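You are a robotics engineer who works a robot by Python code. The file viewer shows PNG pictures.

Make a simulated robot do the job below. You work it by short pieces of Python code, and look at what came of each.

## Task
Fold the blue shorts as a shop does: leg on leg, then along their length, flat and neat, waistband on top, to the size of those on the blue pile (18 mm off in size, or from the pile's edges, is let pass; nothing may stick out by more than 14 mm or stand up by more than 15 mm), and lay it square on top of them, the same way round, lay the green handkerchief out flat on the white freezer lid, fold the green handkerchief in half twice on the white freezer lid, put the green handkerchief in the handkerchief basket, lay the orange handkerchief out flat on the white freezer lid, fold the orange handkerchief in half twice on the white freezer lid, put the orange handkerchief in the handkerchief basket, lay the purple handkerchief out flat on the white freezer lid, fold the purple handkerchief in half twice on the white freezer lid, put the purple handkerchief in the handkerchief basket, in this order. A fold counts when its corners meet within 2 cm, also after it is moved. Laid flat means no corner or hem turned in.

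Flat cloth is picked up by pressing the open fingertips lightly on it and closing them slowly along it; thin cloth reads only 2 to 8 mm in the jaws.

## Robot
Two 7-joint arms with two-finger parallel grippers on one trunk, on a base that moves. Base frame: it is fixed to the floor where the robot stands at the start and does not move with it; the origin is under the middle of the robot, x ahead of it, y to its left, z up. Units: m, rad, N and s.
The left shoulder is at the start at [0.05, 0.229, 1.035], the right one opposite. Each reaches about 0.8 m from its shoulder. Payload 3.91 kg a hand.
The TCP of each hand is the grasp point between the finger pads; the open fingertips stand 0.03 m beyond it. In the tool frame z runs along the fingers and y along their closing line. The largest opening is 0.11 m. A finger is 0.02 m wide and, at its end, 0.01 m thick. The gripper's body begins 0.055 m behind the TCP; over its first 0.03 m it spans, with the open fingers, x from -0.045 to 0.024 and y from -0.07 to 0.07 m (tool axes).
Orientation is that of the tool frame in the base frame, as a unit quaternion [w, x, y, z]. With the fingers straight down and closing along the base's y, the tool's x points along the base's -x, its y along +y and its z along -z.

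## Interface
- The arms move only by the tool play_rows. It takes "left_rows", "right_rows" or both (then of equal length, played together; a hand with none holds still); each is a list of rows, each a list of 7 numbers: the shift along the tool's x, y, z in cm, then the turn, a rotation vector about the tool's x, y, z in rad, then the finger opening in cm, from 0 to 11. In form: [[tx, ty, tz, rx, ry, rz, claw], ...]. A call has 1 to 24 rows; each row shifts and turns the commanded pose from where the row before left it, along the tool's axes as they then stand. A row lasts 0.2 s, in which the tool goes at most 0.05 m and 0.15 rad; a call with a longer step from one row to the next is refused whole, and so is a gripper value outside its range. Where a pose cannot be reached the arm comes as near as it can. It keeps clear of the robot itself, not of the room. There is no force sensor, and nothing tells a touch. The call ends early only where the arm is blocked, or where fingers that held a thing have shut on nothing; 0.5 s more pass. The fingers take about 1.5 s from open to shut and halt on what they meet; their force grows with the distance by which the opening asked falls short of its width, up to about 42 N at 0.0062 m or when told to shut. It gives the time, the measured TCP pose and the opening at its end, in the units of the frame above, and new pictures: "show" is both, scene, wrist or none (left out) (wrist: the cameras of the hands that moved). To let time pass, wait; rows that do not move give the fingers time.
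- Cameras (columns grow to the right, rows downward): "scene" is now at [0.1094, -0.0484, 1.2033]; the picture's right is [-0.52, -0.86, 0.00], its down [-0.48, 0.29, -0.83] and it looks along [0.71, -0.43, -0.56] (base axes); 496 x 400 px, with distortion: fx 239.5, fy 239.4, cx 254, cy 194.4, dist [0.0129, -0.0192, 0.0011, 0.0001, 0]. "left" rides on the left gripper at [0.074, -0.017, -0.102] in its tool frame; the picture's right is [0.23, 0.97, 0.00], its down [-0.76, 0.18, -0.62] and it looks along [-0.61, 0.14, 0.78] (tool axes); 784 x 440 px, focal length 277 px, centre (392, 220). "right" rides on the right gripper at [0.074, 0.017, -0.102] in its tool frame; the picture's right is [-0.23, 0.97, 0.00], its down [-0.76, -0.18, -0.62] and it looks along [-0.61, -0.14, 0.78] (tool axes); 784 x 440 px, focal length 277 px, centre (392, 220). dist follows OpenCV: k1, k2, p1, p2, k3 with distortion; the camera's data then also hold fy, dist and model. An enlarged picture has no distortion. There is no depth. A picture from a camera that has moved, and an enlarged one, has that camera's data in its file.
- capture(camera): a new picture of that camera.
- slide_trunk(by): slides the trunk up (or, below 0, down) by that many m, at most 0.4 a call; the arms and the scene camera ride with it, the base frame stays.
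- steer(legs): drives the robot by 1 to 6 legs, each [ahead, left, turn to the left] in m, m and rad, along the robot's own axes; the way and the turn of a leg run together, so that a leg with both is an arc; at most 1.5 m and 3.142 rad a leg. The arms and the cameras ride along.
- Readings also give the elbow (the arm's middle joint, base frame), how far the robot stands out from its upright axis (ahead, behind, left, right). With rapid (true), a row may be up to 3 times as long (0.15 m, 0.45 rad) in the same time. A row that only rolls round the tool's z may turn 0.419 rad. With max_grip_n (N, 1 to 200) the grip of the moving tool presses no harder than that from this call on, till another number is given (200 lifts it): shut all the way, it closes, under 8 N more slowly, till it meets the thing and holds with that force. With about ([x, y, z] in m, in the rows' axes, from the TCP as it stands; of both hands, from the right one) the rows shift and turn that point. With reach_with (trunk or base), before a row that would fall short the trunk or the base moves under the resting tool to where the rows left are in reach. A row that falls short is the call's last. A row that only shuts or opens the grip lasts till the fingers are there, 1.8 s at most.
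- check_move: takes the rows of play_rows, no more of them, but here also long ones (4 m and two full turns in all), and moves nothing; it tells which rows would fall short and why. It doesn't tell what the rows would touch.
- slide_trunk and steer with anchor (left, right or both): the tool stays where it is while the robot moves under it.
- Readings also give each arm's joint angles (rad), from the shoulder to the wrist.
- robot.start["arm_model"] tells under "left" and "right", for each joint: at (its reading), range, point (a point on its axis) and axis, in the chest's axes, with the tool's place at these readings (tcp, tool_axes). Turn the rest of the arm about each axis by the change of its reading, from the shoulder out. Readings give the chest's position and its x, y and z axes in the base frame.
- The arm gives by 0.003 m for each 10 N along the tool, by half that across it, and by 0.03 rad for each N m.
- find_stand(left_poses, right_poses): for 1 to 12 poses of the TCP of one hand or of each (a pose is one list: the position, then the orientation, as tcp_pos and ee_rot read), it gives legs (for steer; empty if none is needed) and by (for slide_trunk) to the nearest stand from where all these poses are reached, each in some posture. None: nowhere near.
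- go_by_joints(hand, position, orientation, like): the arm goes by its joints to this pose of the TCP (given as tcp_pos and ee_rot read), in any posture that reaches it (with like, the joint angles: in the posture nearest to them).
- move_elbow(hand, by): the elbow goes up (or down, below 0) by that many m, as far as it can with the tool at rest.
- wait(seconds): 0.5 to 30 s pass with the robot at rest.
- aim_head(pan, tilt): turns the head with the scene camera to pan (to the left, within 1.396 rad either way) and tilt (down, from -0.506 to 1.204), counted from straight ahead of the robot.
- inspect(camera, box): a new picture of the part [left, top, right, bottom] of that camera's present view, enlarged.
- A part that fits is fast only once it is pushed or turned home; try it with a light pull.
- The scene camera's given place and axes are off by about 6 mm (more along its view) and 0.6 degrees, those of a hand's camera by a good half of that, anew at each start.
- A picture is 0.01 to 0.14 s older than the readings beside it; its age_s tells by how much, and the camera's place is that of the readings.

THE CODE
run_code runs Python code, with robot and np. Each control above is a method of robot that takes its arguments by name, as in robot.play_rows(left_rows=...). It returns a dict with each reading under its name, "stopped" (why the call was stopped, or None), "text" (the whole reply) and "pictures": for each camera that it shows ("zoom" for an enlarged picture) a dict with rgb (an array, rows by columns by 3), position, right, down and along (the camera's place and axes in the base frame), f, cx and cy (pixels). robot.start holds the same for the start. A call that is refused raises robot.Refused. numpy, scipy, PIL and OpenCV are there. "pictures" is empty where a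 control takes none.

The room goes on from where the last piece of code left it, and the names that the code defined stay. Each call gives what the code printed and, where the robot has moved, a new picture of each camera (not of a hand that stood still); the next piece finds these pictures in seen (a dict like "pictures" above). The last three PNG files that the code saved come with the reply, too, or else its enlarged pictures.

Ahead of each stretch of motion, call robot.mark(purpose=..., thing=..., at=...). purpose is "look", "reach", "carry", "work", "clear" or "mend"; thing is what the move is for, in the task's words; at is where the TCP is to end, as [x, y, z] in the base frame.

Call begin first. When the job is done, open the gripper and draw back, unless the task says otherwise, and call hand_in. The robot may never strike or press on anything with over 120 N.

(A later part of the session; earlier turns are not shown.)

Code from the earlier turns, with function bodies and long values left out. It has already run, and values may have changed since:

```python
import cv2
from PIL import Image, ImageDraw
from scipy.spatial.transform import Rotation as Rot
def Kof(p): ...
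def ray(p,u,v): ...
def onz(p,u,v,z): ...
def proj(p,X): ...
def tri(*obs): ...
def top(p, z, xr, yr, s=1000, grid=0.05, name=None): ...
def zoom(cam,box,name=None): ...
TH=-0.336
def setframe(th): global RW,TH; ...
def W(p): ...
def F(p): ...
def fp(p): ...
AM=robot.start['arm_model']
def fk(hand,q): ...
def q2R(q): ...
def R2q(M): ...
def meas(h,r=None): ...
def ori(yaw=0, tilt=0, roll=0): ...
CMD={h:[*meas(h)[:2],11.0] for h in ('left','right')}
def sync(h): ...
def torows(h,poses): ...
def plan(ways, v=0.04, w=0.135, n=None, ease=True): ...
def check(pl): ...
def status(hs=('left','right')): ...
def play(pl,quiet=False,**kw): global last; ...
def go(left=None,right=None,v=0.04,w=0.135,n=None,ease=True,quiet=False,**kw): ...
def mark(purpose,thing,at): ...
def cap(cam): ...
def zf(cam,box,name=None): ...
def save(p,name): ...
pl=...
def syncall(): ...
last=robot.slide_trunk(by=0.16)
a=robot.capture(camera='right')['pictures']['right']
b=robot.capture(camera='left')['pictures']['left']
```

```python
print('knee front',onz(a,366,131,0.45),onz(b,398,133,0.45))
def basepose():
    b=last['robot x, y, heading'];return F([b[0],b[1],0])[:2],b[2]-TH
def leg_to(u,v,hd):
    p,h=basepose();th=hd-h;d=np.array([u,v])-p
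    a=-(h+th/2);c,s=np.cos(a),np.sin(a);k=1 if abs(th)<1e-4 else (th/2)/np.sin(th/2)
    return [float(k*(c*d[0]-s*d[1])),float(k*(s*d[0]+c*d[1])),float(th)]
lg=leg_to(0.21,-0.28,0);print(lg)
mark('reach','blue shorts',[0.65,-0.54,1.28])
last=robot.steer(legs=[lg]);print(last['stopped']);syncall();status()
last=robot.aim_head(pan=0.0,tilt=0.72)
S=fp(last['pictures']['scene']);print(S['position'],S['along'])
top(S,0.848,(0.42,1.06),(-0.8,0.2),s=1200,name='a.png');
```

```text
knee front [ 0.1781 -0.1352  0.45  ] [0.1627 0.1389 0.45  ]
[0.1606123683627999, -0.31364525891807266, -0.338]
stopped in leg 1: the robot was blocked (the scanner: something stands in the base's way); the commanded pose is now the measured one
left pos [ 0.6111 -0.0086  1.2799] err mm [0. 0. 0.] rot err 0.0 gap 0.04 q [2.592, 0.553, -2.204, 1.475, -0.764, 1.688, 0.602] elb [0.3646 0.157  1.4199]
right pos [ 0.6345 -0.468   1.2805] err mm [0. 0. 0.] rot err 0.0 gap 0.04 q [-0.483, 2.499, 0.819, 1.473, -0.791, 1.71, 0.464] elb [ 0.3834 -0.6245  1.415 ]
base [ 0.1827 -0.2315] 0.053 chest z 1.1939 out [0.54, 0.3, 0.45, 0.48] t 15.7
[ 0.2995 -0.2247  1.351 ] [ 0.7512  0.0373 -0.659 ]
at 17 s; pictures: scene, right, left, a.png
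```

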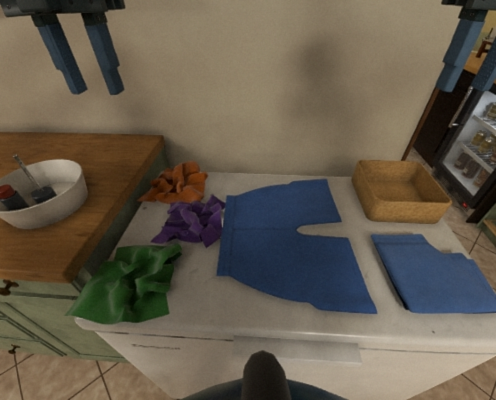

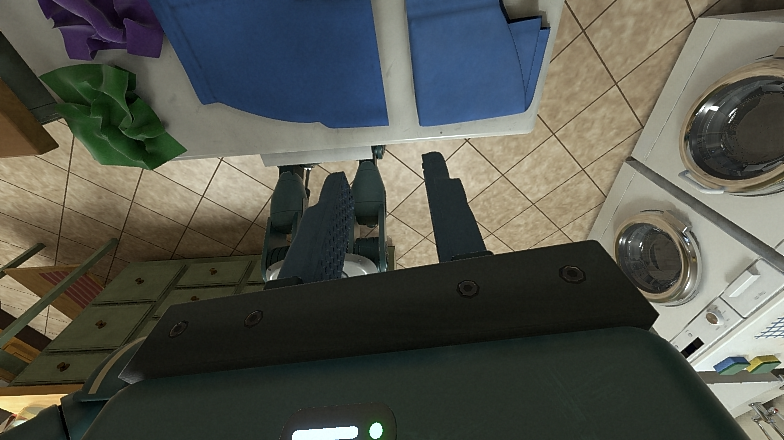

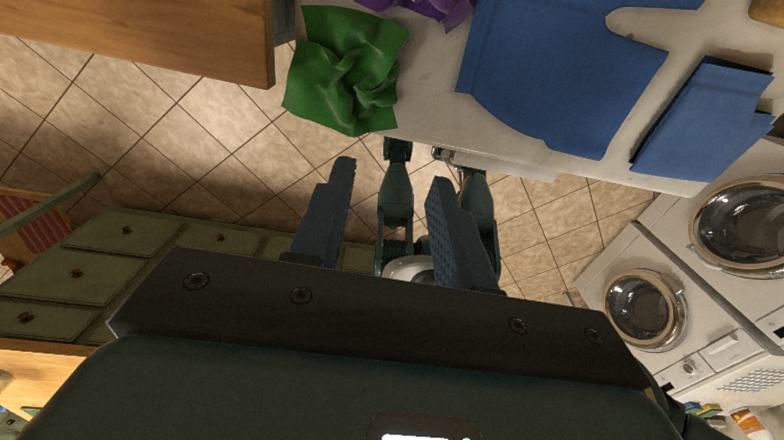

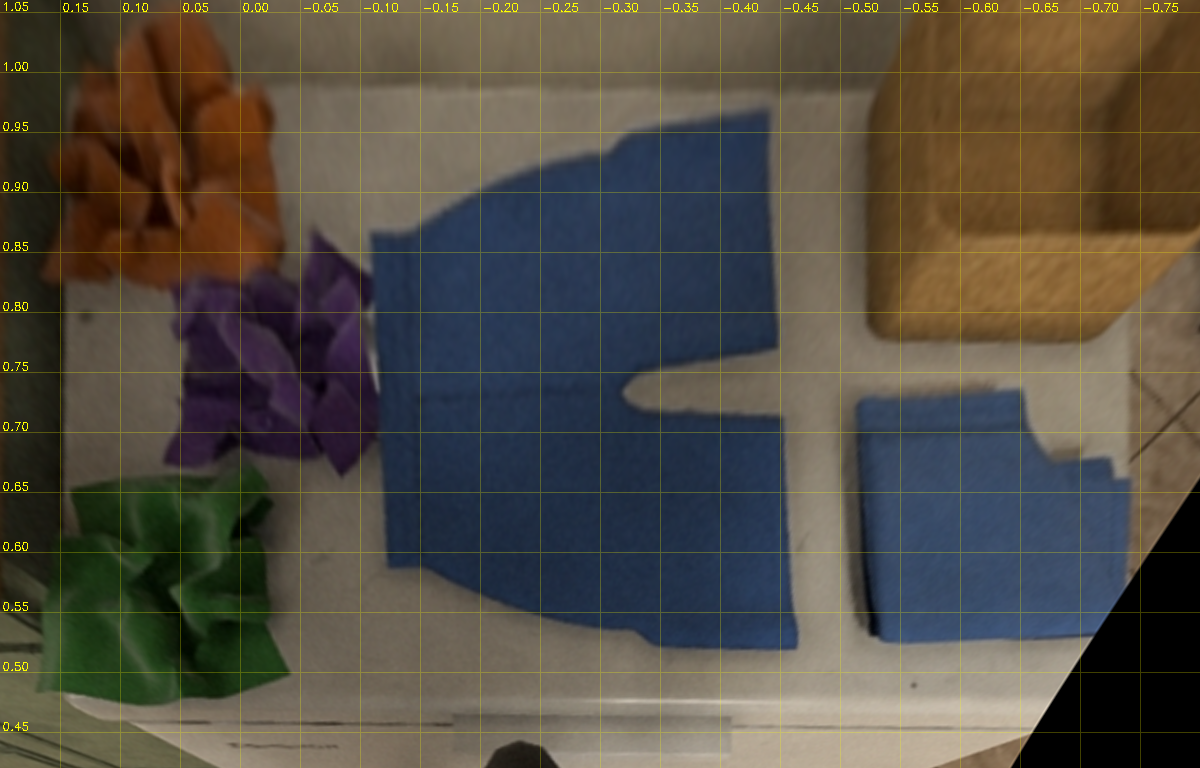

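```python
R2,L2=fp(seen['right']),fp(seen['left'])
S2z=zf('scene',[205,165,395,325],'a.png')
R2z=zf('right',[140,0,560,150]);L2z=zf('left',[420,0,784,200])
top(R2z,0.848,(0.46,0.80),(-0.76,-0.08),s=1800,name='b.png');
top(L2z,0.848,(0.46,0.80),(-0.76,-0.08),s=1800,name='c.png');
top(S2z,0.848,(0.46,1.0),(-0.5,-0.08),s=1800,name='a.png');
```

```text
at 17 s; pictures: b.png, c.png, a.png
```

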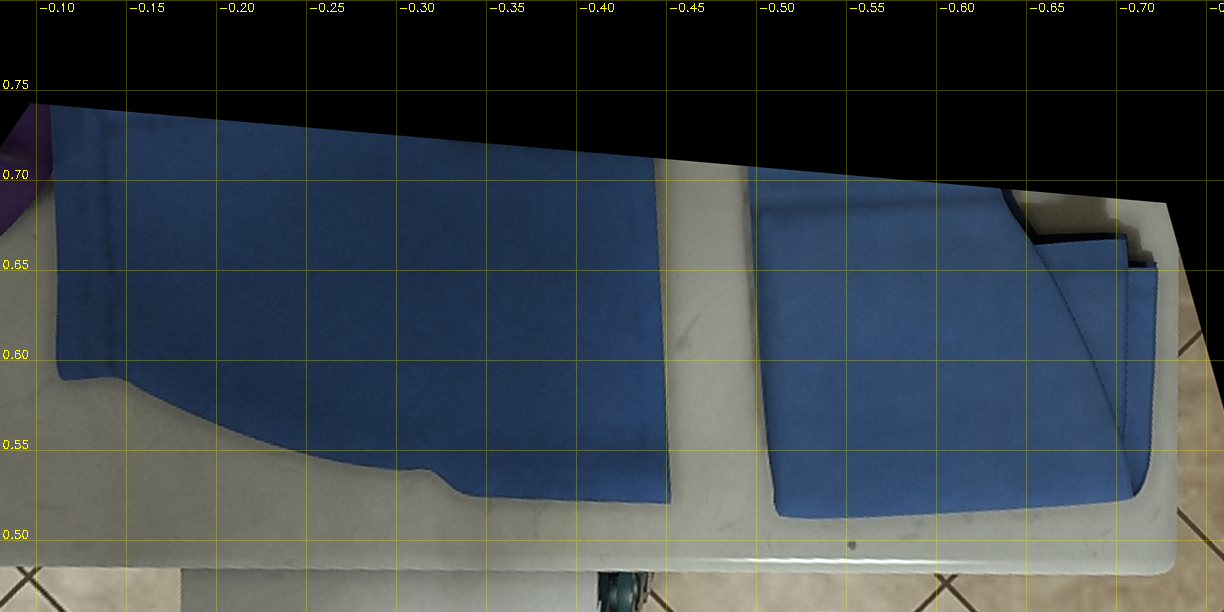

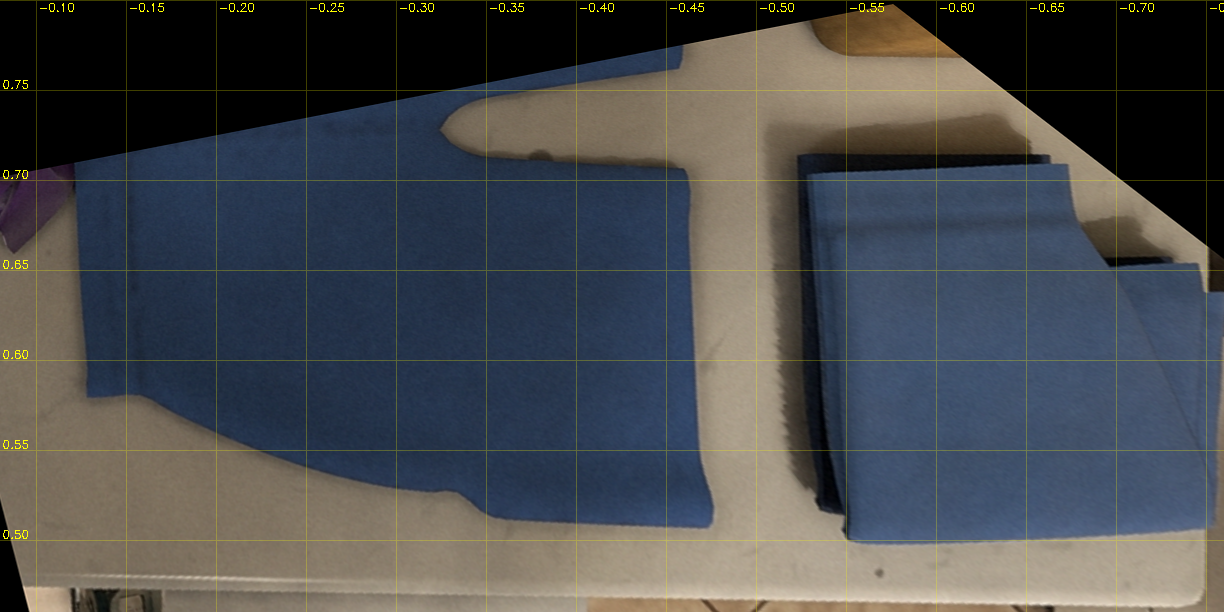

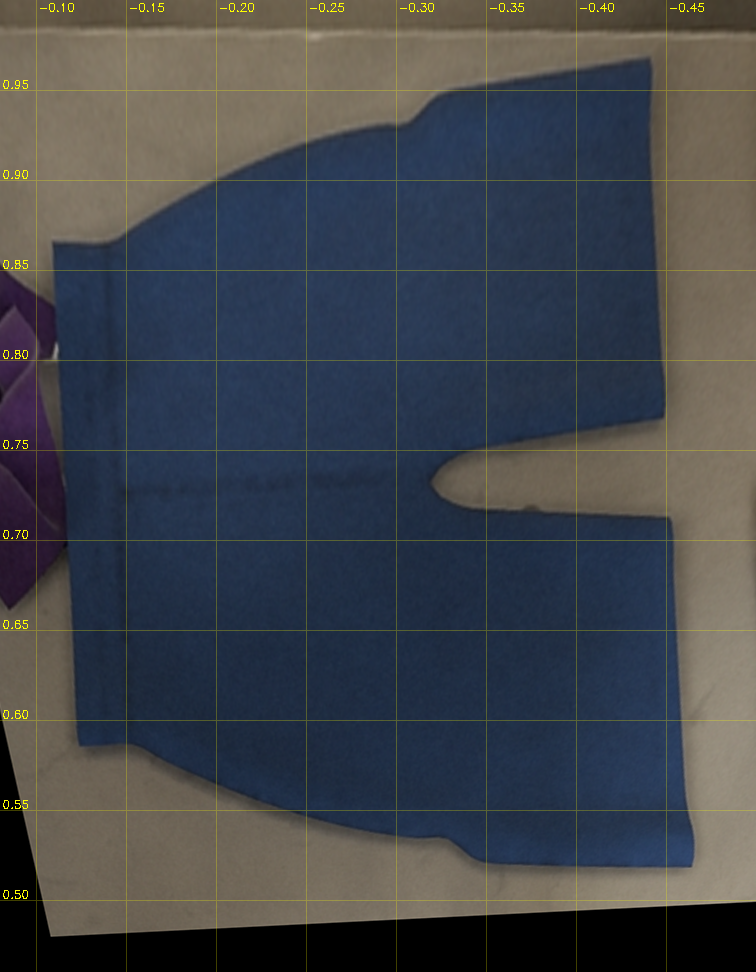

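```python
def fingerpts(h,r=None):
    p,M,g=meas(h,r);out=[]
    for s in (-1,1):
        for (x,y,z) in [(-.01,0,.03),(.01,0,.03),(.01,.01,.03),(-.01,.01,.03),(.01,0,0),(-.01,0,0),(.01,0,-.03),(-.01,0,-.03)]:
            out.append(p+M@np.array([x,s*(g/2+y),z]))
    return np.array(out)
def overlay(p,pts,name,col=(255,0,0),r=2):
    im=p['rgb'].copy()
    for u,v in proj(p,pts): cv2.circle(im,(int(round(u)),int(round(v))),r,col,-1)
    Image.fromarray(im).save(name)
def bright(p,g=0.6):
    q=dict(p);q['rgb']=(255*(p['rgb']/255.)**g).astype(np.uint8);return q
zr=zf('right',[270,130,500,260]);overlay(bright(zr),fingerpts('right'),'a.png')
zl=zf('left',[284,130,514,260]);overlay(bright(zl),fingerpts('left'),'b.png')
zs=zf('scene',[30,0,150,100]);overlay(bright(zs),fingerpts('left'),'c.png')
```

```text
at 17 s; pictures: a.png, b.png, c.png
```

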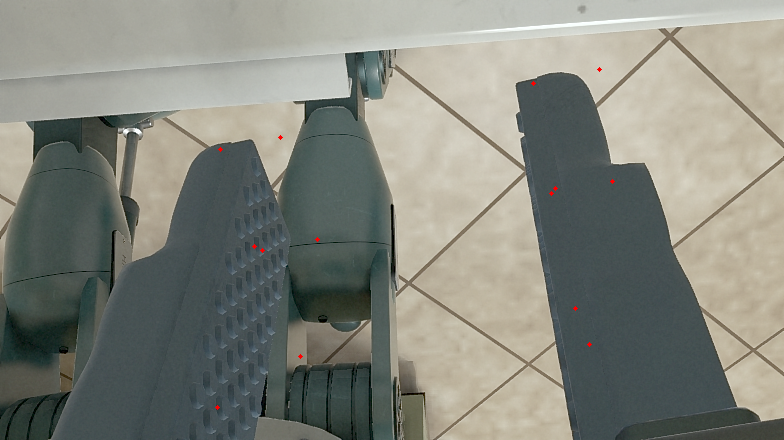

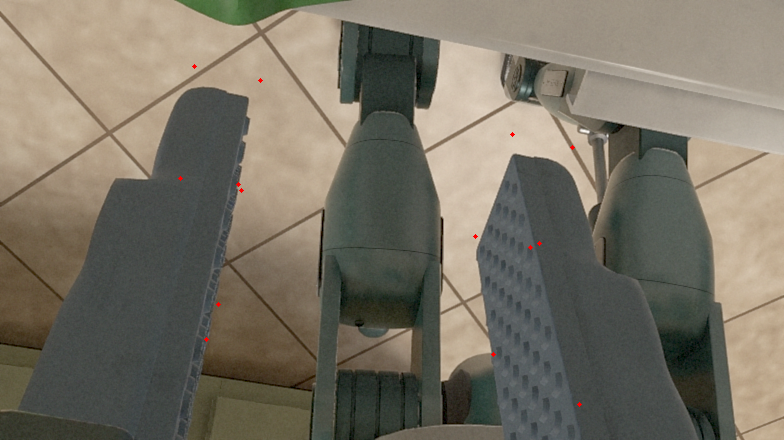

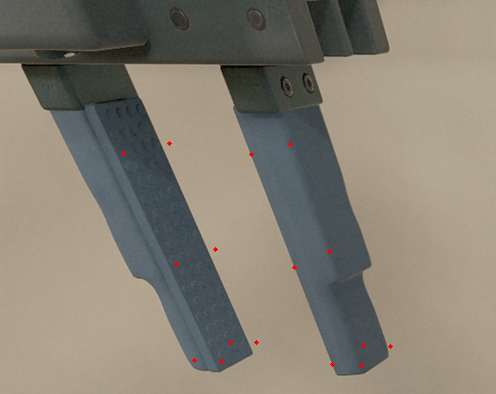

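```python
CORR={'right':(0.0034,-0.0004),'left':(0.0009,-0.003),'scene':(0,0)}
def fix(p,cam):
    q=dict(p);q['position']=p['position']+CORR[cam][0]*p['right']+CORR[cam][1]*p['down'];return q
def cap(cam): return fix(fp(robot.capture(camera=cam)['pictures'][cam]),cam)
def zf(cam,box,name=None): return fix(fp(zoom(cam,[int(b) for b in box],name)),cam)
def tipoff(M):
    # offset from the lowest fingertip edge's middle to the TCP
    x=M[:,0]; s=-np.sign(x[2])*min(1,abs(x[2])/0.1)
    return -(0.03*M[:,2]+s*0.009*x)
def T(tip,M,g=None): return (np.array(tip,float)+tipoff(M),M,g)
def tip(h):
    p,M,g=meas(h);return p-tipoff(M)
def chk(ways):
    r=robot.check_move(**{h+'_rows':torows(h,[(p,M,4 if g is None else g) for p,M,g in ways[h]]) for h in ways});print(r['text'])
ZL=0.848
arc=[(-1,0),(-0.88,0.24),(-0.57,0.67),(-0.24,0.93),(0.1,0.95),(0.33,0.85),(0.62,0.57),(0.81,0.29),(0.92,0.08)]
for tl,tr,el,er in [(25,43,40,43),(25,43,30,25),(25,43,50,55)]:
    wl=[T((0.80,-0.13,1.0),ori(3,tl))];wr=[T((0.88,-0.42,1.0),ori(3,tr))]
    for i,(a,h) in enumerate(arc):
        f=i/(len(arc)-1)
        wl.append(T((0.727-a*0.128,-0.158-a*0.007,ZL+h*0.128),ori(3,tl+(el-tl)*f)))
        wr.append(T((0.741-a*0.213,-0.41-a*0.011,ZL+h*0.213),ori(3,tr+(er-tr)*f)))
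    print(tl,tr,el,er);chk({'left':wl,'right':wr})
```

```text
25 43 40 43
right hand would fall short: row 1, 2, 3, 4, 9, 10 (row 1: joint 1, 2 at its end (1 is at the shoulder); short by 0.022 m and 0.052 rad; another posture of the arm reaches the last pose; with reach_with the robot looks for a place from which the rows are in reach)
25 43 30 25
right hand would fall short: row 1, 2, 3, 4 (row 1: joint 1, 2 at its end (1 is at the shoulder); short by 0.022 m and 0.052 rad; another posture of the arm reaches the last pose; with reach_with the robot looks for a place from which the rows are in reach)
25 43 50 55
right hand would fall short: row 1, 2, 3, 4, 8, 9, 10 (row 1: joint 1, 2 at its end (1 is at the shoulder); short by 0.022 m and 0.052 rad; another posture of the arm reaches the last pose; with reach_with the robot looks for a place from which the rows are in reach)
at 17 s; pictures: scene
```

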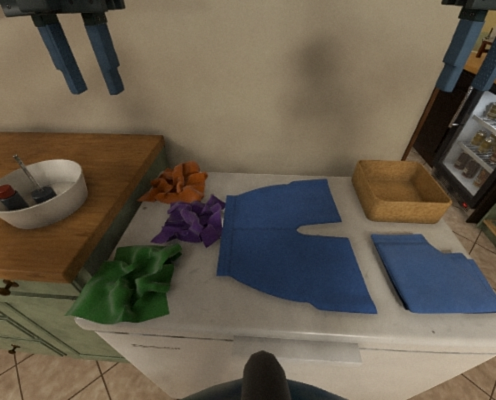

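```python
from scipy.optimize import least_squares
def chest(base=None):
    if base is None:
        return F(last['chest position']),RW.T@np.array(last['chest axes']).T
    u,v,hd,z=base;return np.array([u,v,z]),Rot.from_euler('z',hd).as_matrix()
def ik(h,p,M,q0,base=None,wreg=0.02,qref=None):
    c,C=chest(base);pc=C.T@(np.array(p)-c);Mc=C.T@M
    lo,hi=np.array(AM[h]['range']).T;qref=np.array(q0 if qref is None else qref,float)
    def res(q,w):
        a,B,_,_=fk(h,q);return np.r_[(a-pc)*10,Rot.from_matrix(B.T@Mc).as_rotvec()*2,w*(q-qref)]
    s=least_squares(res,np.clip(q0,lo+0.03,hi-0.03),bounds=(lo+0.02,hi-0.02),args=(wreg,))
    e=res(s.x,0);pts=fk(h,s.x)[2]
    return s.x,np.linalg.norm(e[:3])/10,np.linalg.norm(e[3:6])/2,c+C@pts[3]
print(chest())
pr,Mr,_=T((0.80,-0.43,1.03),ori(3,43))
for q0 in ([1.3,0.6,-1.3,1.2,-1.2,0.9,0.3],[1.0,0.6,-0.8,1.2,-1.8,0.9,0.3],[0.6,0.3,-0.3,1.2,0.3,-0.9,2.8],[1.8,0.6,-1.7,1.2,-0.8,0.9,0.3]):
    print(ik('right',pr,Mr,np.array(q0)))
```

```text
(array([ 0.1818, -0.2306,  1.1939]), array([[ 0.9987, -0.0507,  0.    ],
       [ 0.0507,  0.9987,  0.    ],
       [ 0.    ,  0.    ,  1.    ]]))
(array([ 1.4249,  0.8683, -1.3693,  1.7851, -2.2496,  1.2217,  0.979 ]), np.float64(2.5195618335808962e-05), np.float64(0.00025615019460565464), array([ 0.468 , -0.6695,  1.1665]))
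(array([ 1.0909,  0.7624, -0.9129,  1.7851, -2.4055,  1.4105,  0.7955]), np.float64(1.957771017742337e-05), np.float64(0.0001564942502269461), array([ 0.4676, -0.6482,  1.0962]))
(array([ 0.7145, -0.1464,  0.1295,  1.7852, -0.1411, -1.7287,  2.982 ]), np.float64(1.9975618596517974e-05), np.float64(0.00013635379291143757), array([ 0.4571, -0.4031,  0.975 ]))
(array([ 1.788 ,  0.8595, -1.8448,  1.785 , -2.1281,  1.0238,  1.1346]), np.float64(3.402788239553213e-05), np.float64(0.0003738705619687382), array([ 0.4674, -0.6678,  1.2353]))
at 17 s; pictures: none, as the robot has not moved
```

```python
pr,Mr,_=T((0.80,-0.43,1.05),ori(3,43))
qt=ik('right',pr,Mr,np.array([1.7,0.85,-1.7,1.7,-2.1,1.0,1.05]))[0];print(qt)
q0=np.array(last['right_joint angles']);c,C=chest()
for s in np.linspace(0,1,9):
    a,B,pts,_=fk('right',q0+(qt-q0)*s);print(round(s,2),c+C@a,(C@B)[:,2],'elbow',c+C@pts[3])
# the same with rows: does another tool path keep the joints in range?
for mid in [(0.55,-0.55,1.1),(0.5,-0.45,1.05),(0.45,-0.5,1.1)]:
    chk({'right':[T(mid,ori(3,10)),T((0.88,-0.42,1.0),ori(3,43)),T((0.954,-0.41,0.85),ori(3,43))]})
```

```text
[ 1.7374  0.8718 -1.7149  1.7825 -2.1114  1.1021  1.0697]
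0.0 [ 0.6341 -0.4675  1.2808] [ 0.0024 -0.0024 -1.    ] elbow [ 0.3834 -0.6239  1.4151]
0.12 [ 0.6271 -0.6056  1.2879] [ 0.1721 -0.0414 -0.9842] elbow [ 0.3153 -0.679   1.3986]
0.25 [ 0.6031 -0.7126  1.2512] [ 0.2603 -0.049  -0.9643] elbow [ 0.2651 -0.7229  1.3525]
0.38 [ 0.5941 -0.7667  1.1795] [ 0.3036 -0.0171 -0.9527] elbow [ 0.2446 -0.7523  1.2894]
0.5 [ 0.6167 -0.7615  1.1016] [ 0.3327  0.0343 -0.9424] elbow [ 0.2579 -0.7653  1.2262]
0.62 [ 0.6651 -0.7053  1.0466] [ 0.3701  0.0748 -0.926 ] elbow [ 0.3003 -0.7617  1.1797]
0.75 [ 0.7201 -0.6167  1.0286] [ 0.4359  0.0849 -0.896 ] elbow [ 0.3599 -0.7429  1.1623]
0.88 [ 0.7629 -0.5182  1.0438] [ 0.5425  0.0662 -0.8375] elbow [ 0.4207 -0.7113  1.179 ]
1.0 [ 0.7862 -0.4307  1.0781] [ 0.6811  0.0357 -0.7314] elbow [ 0.4666 -0.6702  1.2266]
right hand would fall short: row 2, 3 (row 2: joint 1, 2 at its end (1 is at the shoulder); short by 0.019 m and 0.035 rad; another posture of the arm reaches the last pose; with reach_with the robot looks for a place from which the rows are in reach)
right hand would fall short: row 2, 3 (row 2: joint 1, 2 at its end (1 is at the shoulder); short by 0.022 m and 0.035 rad; another posture of the arm reaches the last pose; with reach_with the robot looks for a place from which the rows are in reach)
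right hand would fall short: row 1, 2, 3 (row 1: joint 4 at its end (1 is at the shoulder); short by 0.006 m and 0.0 rad; another posture of the arm reaches the last pose; with reach_with the robot looks for a place from which the rows are in reach)
at 17 s; pictures: scene
```

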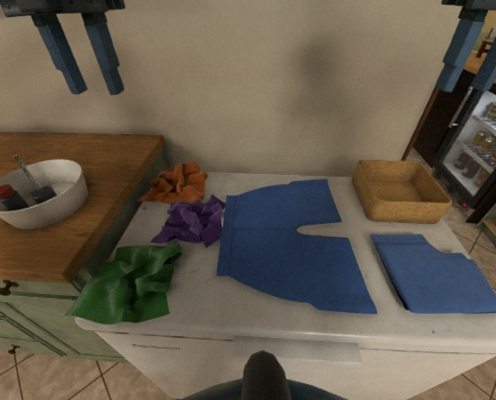

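```python
def gbj(h,p,M,like=None):
    global last
    kw={} if like is None else {'like':[float(x) for x in like]}
    last=robot.go_by_joints(hand=h,position=[float(x) for x in W(p)],orientation=[float(x) for x in R2q(RW@M)],**kw)
    print(last['stopped']);CMD[h]=[np.array(p),M,CMD[h][2]];status([h])
mark('reach','blue shorts',pr)
gbj('right',pr,Mr,qt)
for tl,tr,el,er in [(25,43,40,43),(25,40,40,30),(25,43,50,55)]:
    wl=[T((0.80,-0.13,1.0),ori(3,tl))];wr=[T((0.88,-0.42,1.0),ori(3,tr))]
    for i,(a,h) in enumerate(arc):
        f=i/(len(arc)-1)
        wl.append(T((0.727-a*0.128,-0.158-a*0.007,ZL+h*0.128),ori(3,tl+(el-tl)*f)))
        wr.append(T((0.741-a*0.213,-0.41-a*0.011,ZL+h*0.213),ori(3,tr+(er-tr)*f)))
    print(tl,tr,el,er);chk({'left':wl,'right':wr})
```

```text
None
right pos [ 0.7863 -0.4307  1.0783] err mm [ 0.1 -0.   0.2] rot err 0.004 gap 0.04 q [1.763, 0.871, -1.742, 1.78, -2.093, 1.087, 1.068] elb [ 0.4659 -0.6699  1.23  ]
base [ 0.1826 -0.2314] 0.053 chest z 1.1924 out [0.62, 0.3, 0.45, 0.52] t 22.7
25 43 40 43
right hand would fall short: row 9, 10 (row 9: joint 4 at its end (1 is at the shoulder); short by 0.053 m and 0.0 rad; another posture of the arm reaches the last pose; with reach_with the robot looks for a place from which the rows are in reach)
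25 40 40 30
every row is in reach
25 43 50 55
right hand would fall short: row 8, 9, 10 (row 8: joint 4 at its end (1 is at the shoulder); short by 0.022 m and 0.0 rad; another posture of the arm reaches the last pose; with reach_with the robot looks for a place from which the rows are in reach)
at 23 s; pictures: scene, right
```

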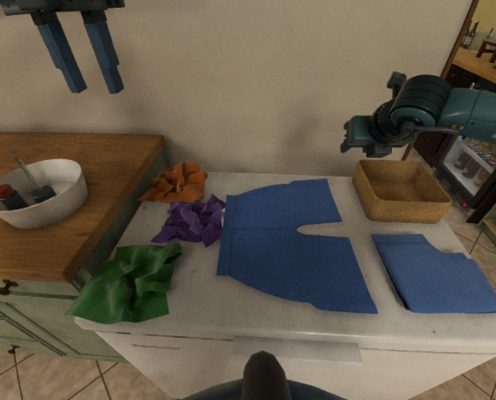

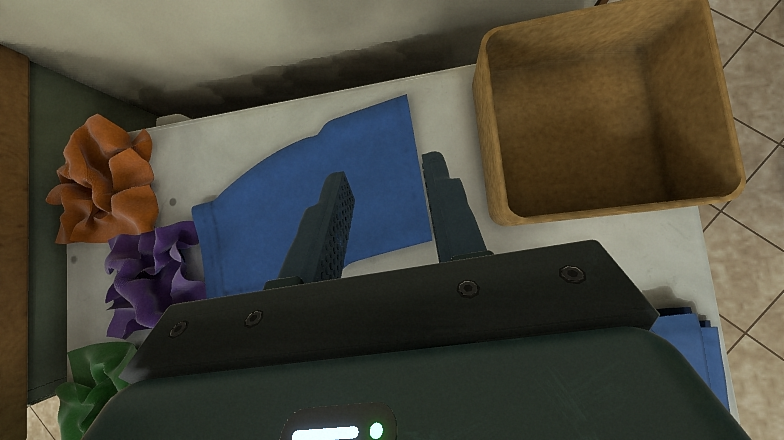

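```python
R3=cap('right');S3=cap('scene')
R3z=zf('right',[40,60,460,296]);R3b=zf('right',[440,0,784,240])
print('hem',onz(R3,406.5,95,ZL),'waist',onz(R3,192,207,ZL))
print('basket rim',tri((R3,500,224),(S3,377,199)),tri((R3,487,29),(S3,358,160)),tri((R3,744,196),(S3,451,202)))
ML,MR=ori(3,25),ori(3,40)
mark('reach','blue shorts',T((0.955,-0.412,ZL+0.03),MR)[0])
go(left=[T((0.76,-0.10,1.03),ori(3,18),3.6),T((0.852,-0.137,ZL+0.03),ML,3.6)],right=[T((0.89,-0.42,0.97),ori(3,42),3.6),T((0.953,-0.412,ZL+0.03),MR,3.6)])
zl=zf('left',[250,60,560,234],'a.png');zr=zf('right',[230,60,540,234],'b.png')
```

```text
hem [ 0.9633 -0.4368  0.848 ] waist [ 0.8568 -0.105   0.848 ]
basket rim (array([ 0.7767, -0.5166,  0.9297]), [0.0041, 0.0041]) (array([ 0.9784, -0.5301,  0.9184]), [0.0005, 0.0005]) (array([ 0.7782, -0.7117,  0.9262]), [0.0, 0.0])
left pos [ 0.8473 -0.137   0.9084] err mm [-0.2  0.2 -0.6] rot err 0.001 gap 0.0371 q [1.602, 0.019, -2.201, 0.805, -1.443, 0.843, 0.871] elb [0.5304 0.0063 1.1921]
right pos [ 0.9398 -0.412   0.9066] err mm [-0.8  0.7 -0.2] rot err 0.005 gap 0.0371 q [1.37, 0.286, -1.71, 0.618, -1.873, 0.661, 0.541] elb [ 0.5427 -0.5107  1.131 ]
base [ 0.1825 -0.2315] 0.053 chest z 1.1939 out [0.78, 0.3, 0.3, 0.36] t 25.6
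at 26 s; pictures: scene, right, left, a.png, b.png
```

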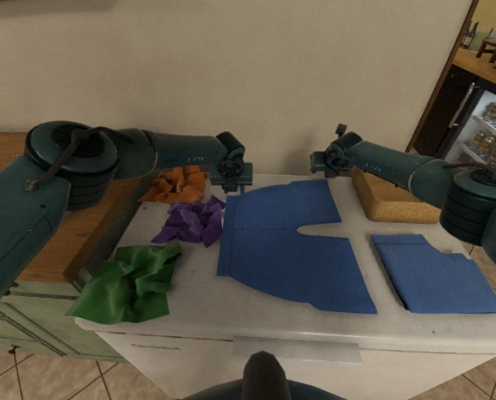

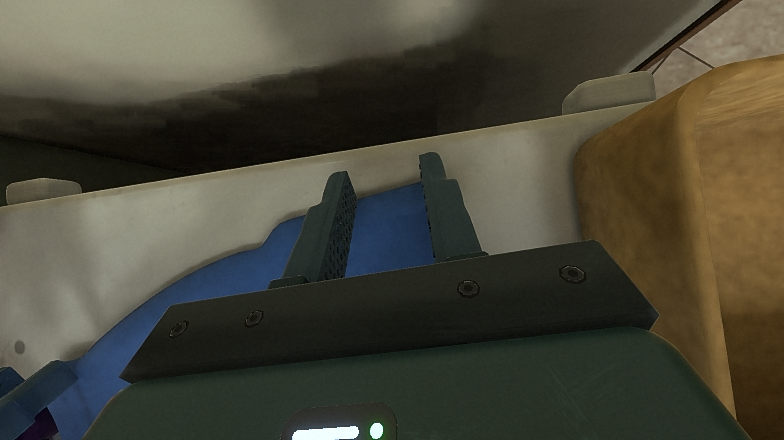

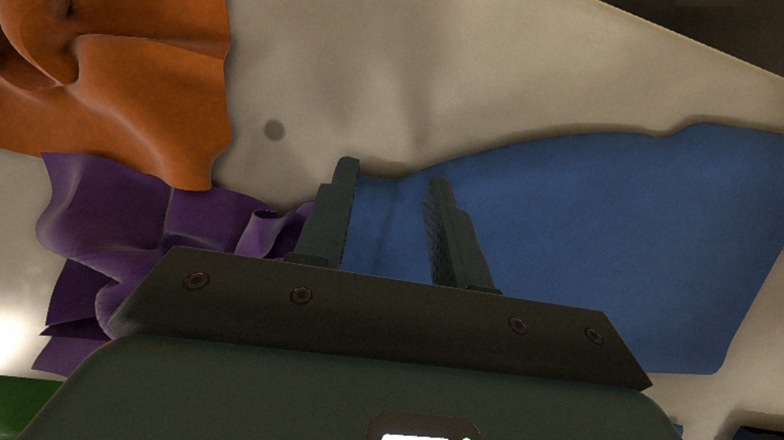

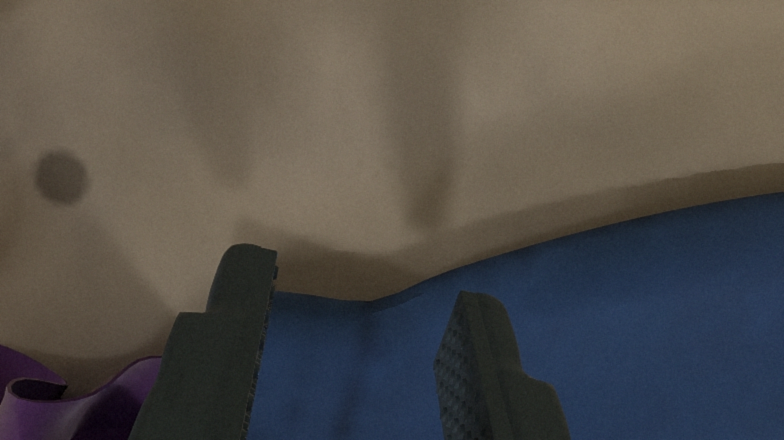

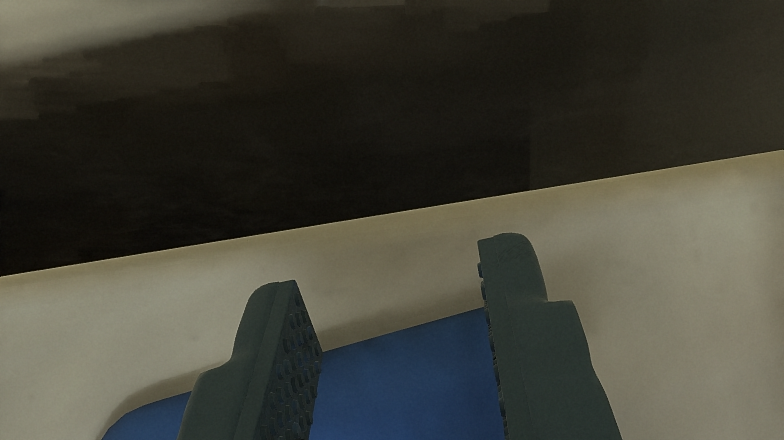

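```python
R4,L4=cap('right'),cap('left')
print('dot R3-R4',tri((R3,173,202.5),(R4,19,347)))
print('dot R3-L4',tri((R3,173,202.5),(L4,274,130)))
print('notch',tri((R3,319,135),(R4,262,245)),tri((R4,262,245),(L4,668,134)))
print('dot L',onz(L4,274,130,0.845),'dot R3',onz(R3,173,202.5,0.845),'R4',onz(R4,19,347,0.845))
print('L edge',onz(zl,277,292,ZL),onz(zl,372,301,ZL),onz(zl,450,270,ZL))
print('R edge',onz(zr,323,351,ZL),onz(zr,484,307,ZL))
print(tip('left'),tip('right'))
a=top(L4,ZL,(0.76,1.0),(-0.28,0.0),s=2200,grid=0.02);b=top(R4,ZL,(0.76,1.0),(-0.53,-0.25),s=2200,grid=0.02)
Image.fromarray(np.hstack([a,b])).save('a.png')
```

```text
dot R3-R4 (array([ 0.8697, -0.0647,  0.8396]), [0.0005, 0.0005])
dot R3-L4 (array([ 0.8711, -0.0575,  0.8335]), [0.0006, 0.0006])
notch (array([ 0.9319, -0.3093,  0.846 ]), [0.0006, 0.0006]) (array([ 0.9343, -0.3129,  0.8532]), [0.0022, 0.0022])
dot L [ 0.8708 -0.0608  0.845 ] dot R3 [ 0.8686 -0.07    0.845 ] R4 [ 0.8713 -0.0758  0.845 ]
L edge [ 0.857  -0.1182  0.848 ] [ 0.8609 -0.1426  0.848 ] [ 0.8738 -0.1604  0.848 ]
R edge [ 0.9556 -0.3844  0.848 ] [ 0.9611 -0.4287  0.848 ]
[ 0.8518 -0.1367  0.8774] [ 0.9522 -0.4112  0.8778]
at 26 s; pictures: a.png
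```

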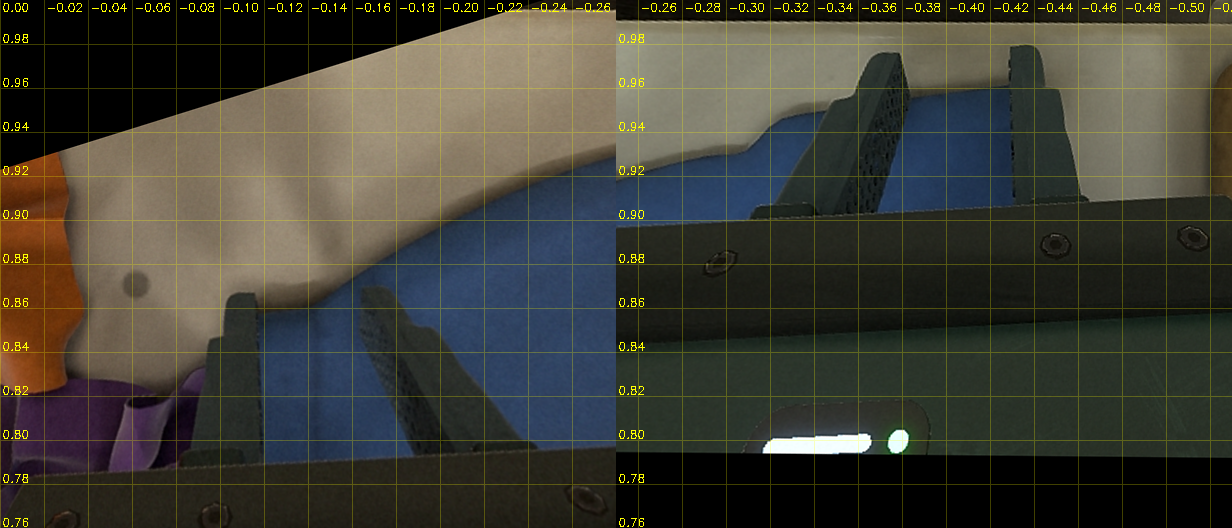

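```python
GL=np.array([0.849,-0.135]);GR=np.array([0.949,-0.410])
go(left=[T((*GL,0.845),ML)],right=[T((*GR,0.845),MR)],v=0.012)
print(tip('left'),tip('right'))
go(left=[T((*GL,0.841),ML)],right=[T((*GR,0.841),MR)],v=0.012)
print(tip('left'),tip('right'))
zl=zf('left',[250,90,560,264],'a.png');zr=zf('right',[230,90,540,264],'b.png')
```

```text
left pos [ 0.8458 -0.1351  0.8864] err mm [ 1.3  0.2 10.4] rot err 0.017 gap 0.036 q [1.536, 0.028, -2.155, 0.785, -1.536, 0.819, 0.897] elb [0.5299 0.0081 1.173 ]
right pos [ 0.9368 -0.4104  0.874 ] err mm [0.2 0.3 0.2] rot err 0.002 gap 0.0339 q [1.306, 0.227, -1.7, 0.504, -1.855, 0.602, 0.489] elb [ 0.5406 -0.4924  1.112 ]
base [ 0.1826 -0.2314] 0.053 chest z 1.1947 out [0.78, 0.3, 0.3, 0.34] t 27.8
[ 0.8509 -0.1349  0.8555] [ 0.9492 -0.4098  0.8452]
left pos [ 0.8456 -0.1351  0.8863] err mm [ 1.2  0.1 14.3] rot err 0.021 gap 0.036 q [1.534, 0.026, -2.157, 0.78, -1.539, 0.815, 0.897] elb [0.5299 0.0082 1.172 ]
right pos [ 0.9371 -0.4108  0.8734] err mm [ 0.5 -0.1  3.6] rot err 0.01 gap 0.0339 q [1.3, 0.223, -1.702, 0.496, -1.859, 0.59, 0.487] elb [ 0.5402 -0.4913  1.11  ]
base [ 0.1825 -0.2315] 0.053 chest z 1.1948 out [0.78, 0.3, 0.3, 0.34] t 28.7
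[ 0.8508 -0.135   0.8554] [ 0.9498 -0.4102  0.8448]
at 29 s; pictures: scene, right, left, a.png, b.png
```

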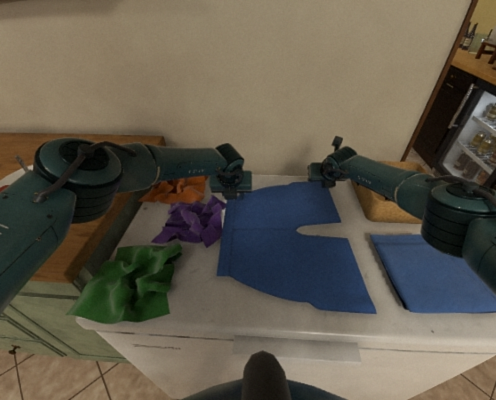

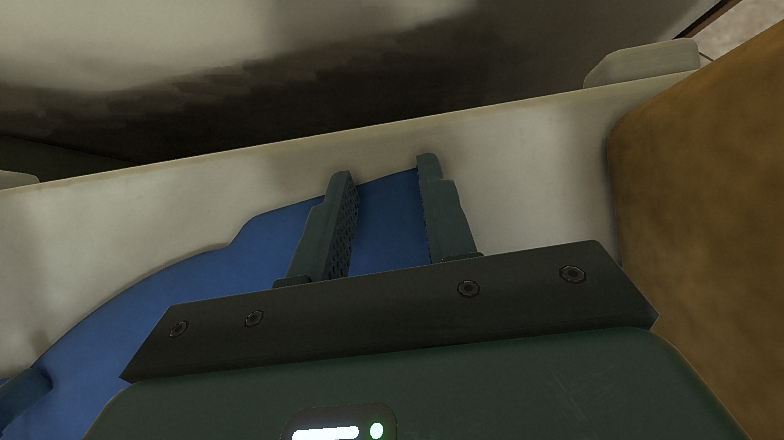

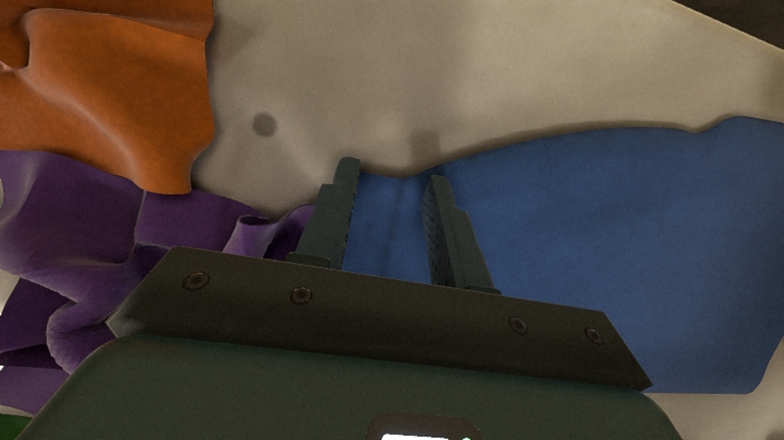

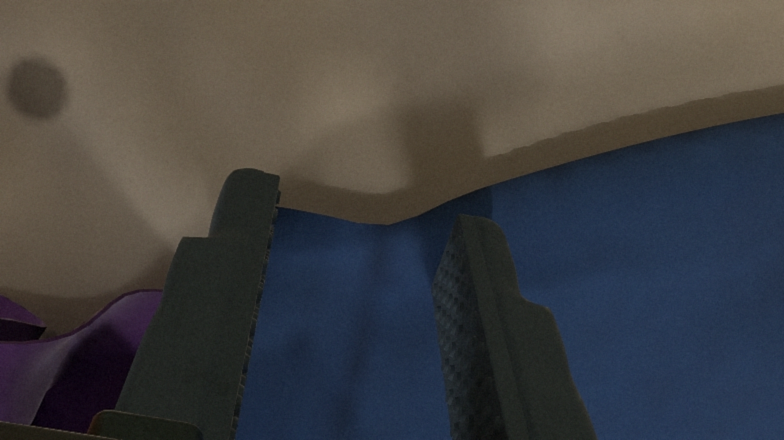

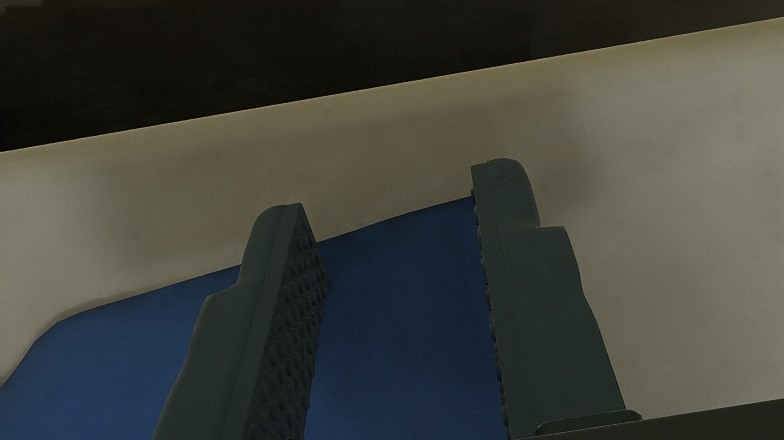

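```python
L5=cap('left');R5=cap('right')
def blob(p,u,v,r=14):
    g=p['rgb'].astype(float).mean(2);u0,v0=int(u),int(v);a=g[v0-r:v0+r+1,u0-r:u0+r+1]
    w=np.clip(np.median(np.r_[a[0],a[-1],a[:,0],a[:,-1]])-a-8,0,None);yy,xx=np.mgrid[-r:r+1,-r:r+1]
    return u0+(w*xx).sum()/w.sum(),v0+(w*yy).sum()/w.sum()
d4,d5=blob(L4,274,130,17),blob(L5,264,125,18);print(d4,d5,tri((L4,*d4),(L5,*d5)))
a=zf('right',[0,320,130,420]);save(bright(a),'a.png')
b=zf('scene',[190,160,275,228]);save(bright(b),'b.png')
c=zf('left',[150,140,400,280]);save(bright(c),'c.png')
```

```text
(np.float64(271.7453711620676), np.float64(131.82552662261952)) (np.float64(262.0093318695107), np.float64(126.41813048933501)) (array([ 0.8701, -0.0659,  0.864 ]), [0.0004, 0.0004])
at 29 s; pictures: a.png, b.png, c.png
```

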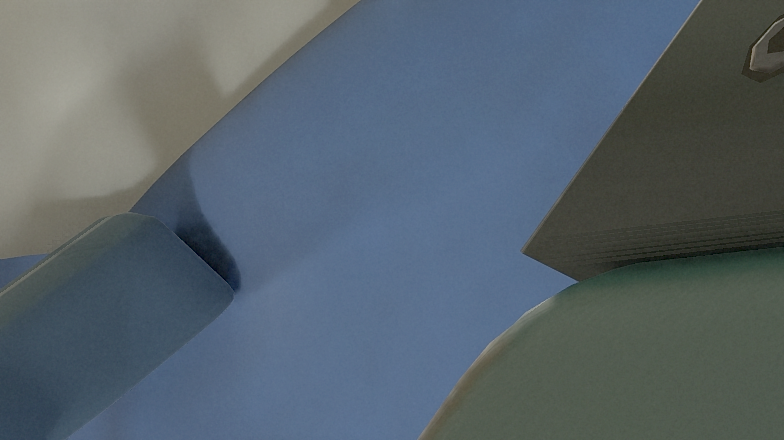

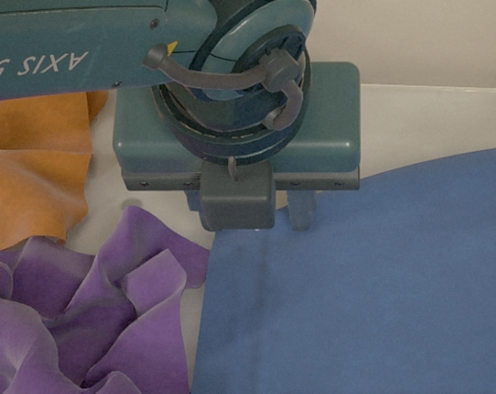

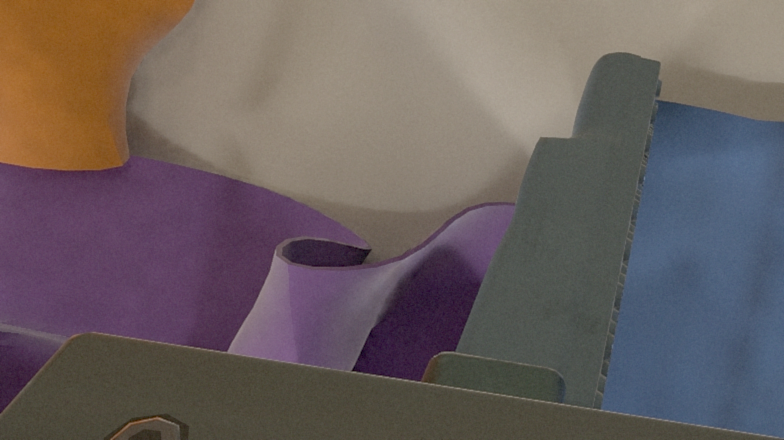

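```python
def pinch(spec,n=8,extra=3):
    # spec: {hand:(start TCP, shift during closing)}
    pl={}
    for h,(p0,sh) in spec.items():
        M,g0=CMD[h][1],CMD[h][2];p0=np.array(p0,float);sh=np.array(sh,float)
        rows=[(p0,M,g0)]
        for i in range(1,n+1):
            rows.append((p0+sh*min(1,i/n/0.87),M,g0*(1-i/n)))
        rows+= [rows[-1]]*extra
        pl[h]=rows
    return play(pl)
mark('work','blue shorts',T((*GR,0.842),MR)[0])
ey=ML[:,1]   # tool y points to -v
pinch({'left':(T((*GL,0.852),ML)[0],ey*0.015),'right':(T((*GR,0.8415),MR)[0],-ey*0.015)})
zl=zf('left',[250,90,560,264]);zr=zf('right',[230,90,540,264]);save(bright(zl),'a.png');save(bright(zr),'b.png')
```

```text
left pos [ 0.846  -0.149   0.8901] err mm [0.8 1.2 7.1] rot err 0.017 gap 0.0035 q [1.532, -0.014, -2.149, 0.747, -1.532, 0.845, 0.895] elb [ 0.53   -0.0045  1.172 ]
right pos [ 0.9371 -0.3962  0.8734] err mm [ 1.3 -0.5  3.1] rot err 0.009 gap 0.0058 q [1.304, 0.188, -1.712, 0.478, -1.878, 0.602, 0.525] elb [ 0.5416 -0.4803  1.111 ]
base [ 0.1826 -0.2314] 0.053 chest z 1.1947 out [0.78, 0.3, 0.3, 0.33] t 36.3
at 36 s; pictures: scene, right, left, a.png, b.png
```

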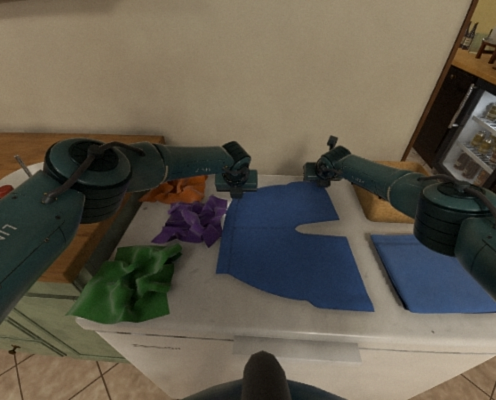

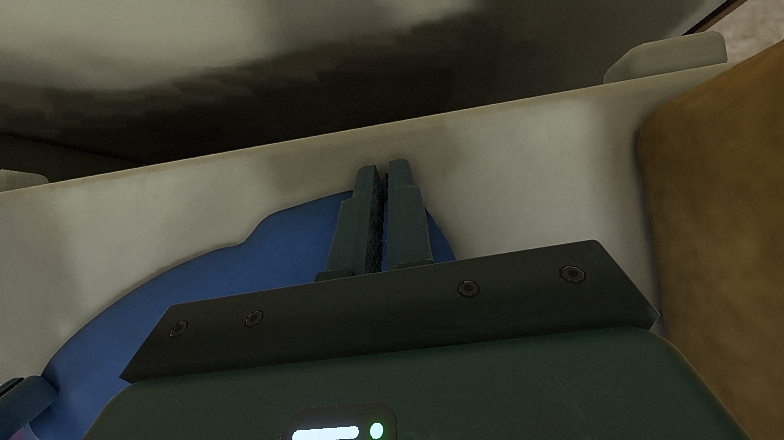

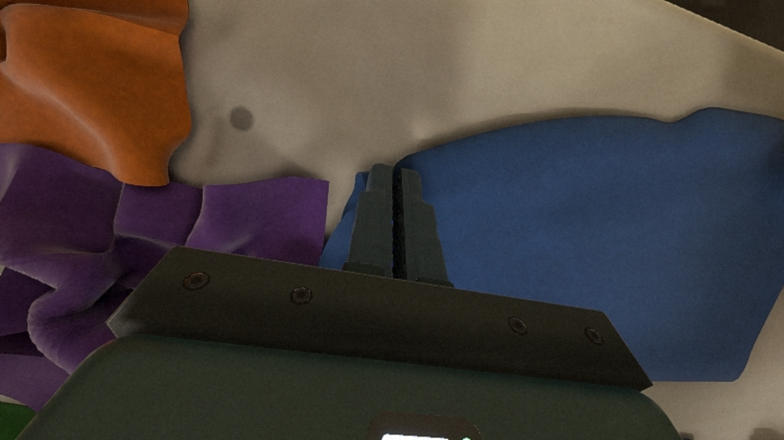

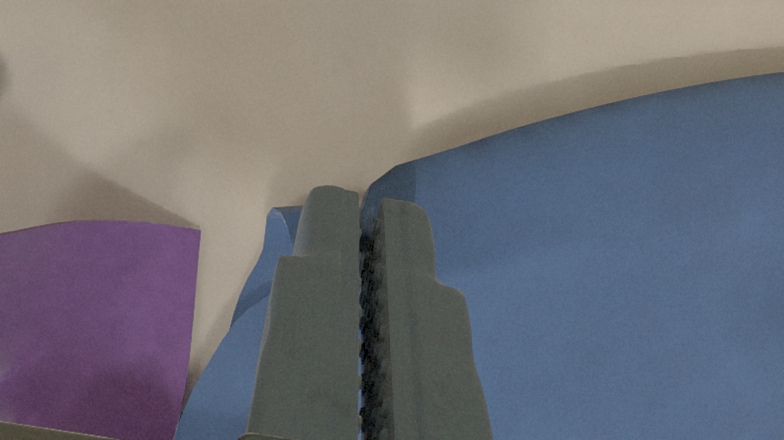

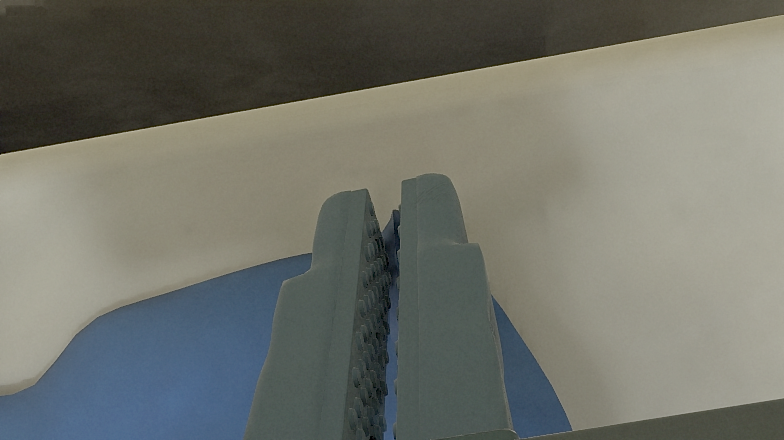

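```python
S6=zf('scene',[205,165,395,325])
top(S6,0.848,(0.46,1.0),(-0.5,-0.08),s=1800,name='a.png');
print(tip('left'),tip('right'))
b=zf('scene',[205,165,275,221]);save(bright(b),'b.png')
c=zf('right',[0,320,130,420]);save(bright(c),'c.png')
```

```text
[ 0.851  -0.1485  0.8592] [ 0.9497 -0.3957  0.8447]
at 36 s; pictures: a.png, b.png, c.png
```

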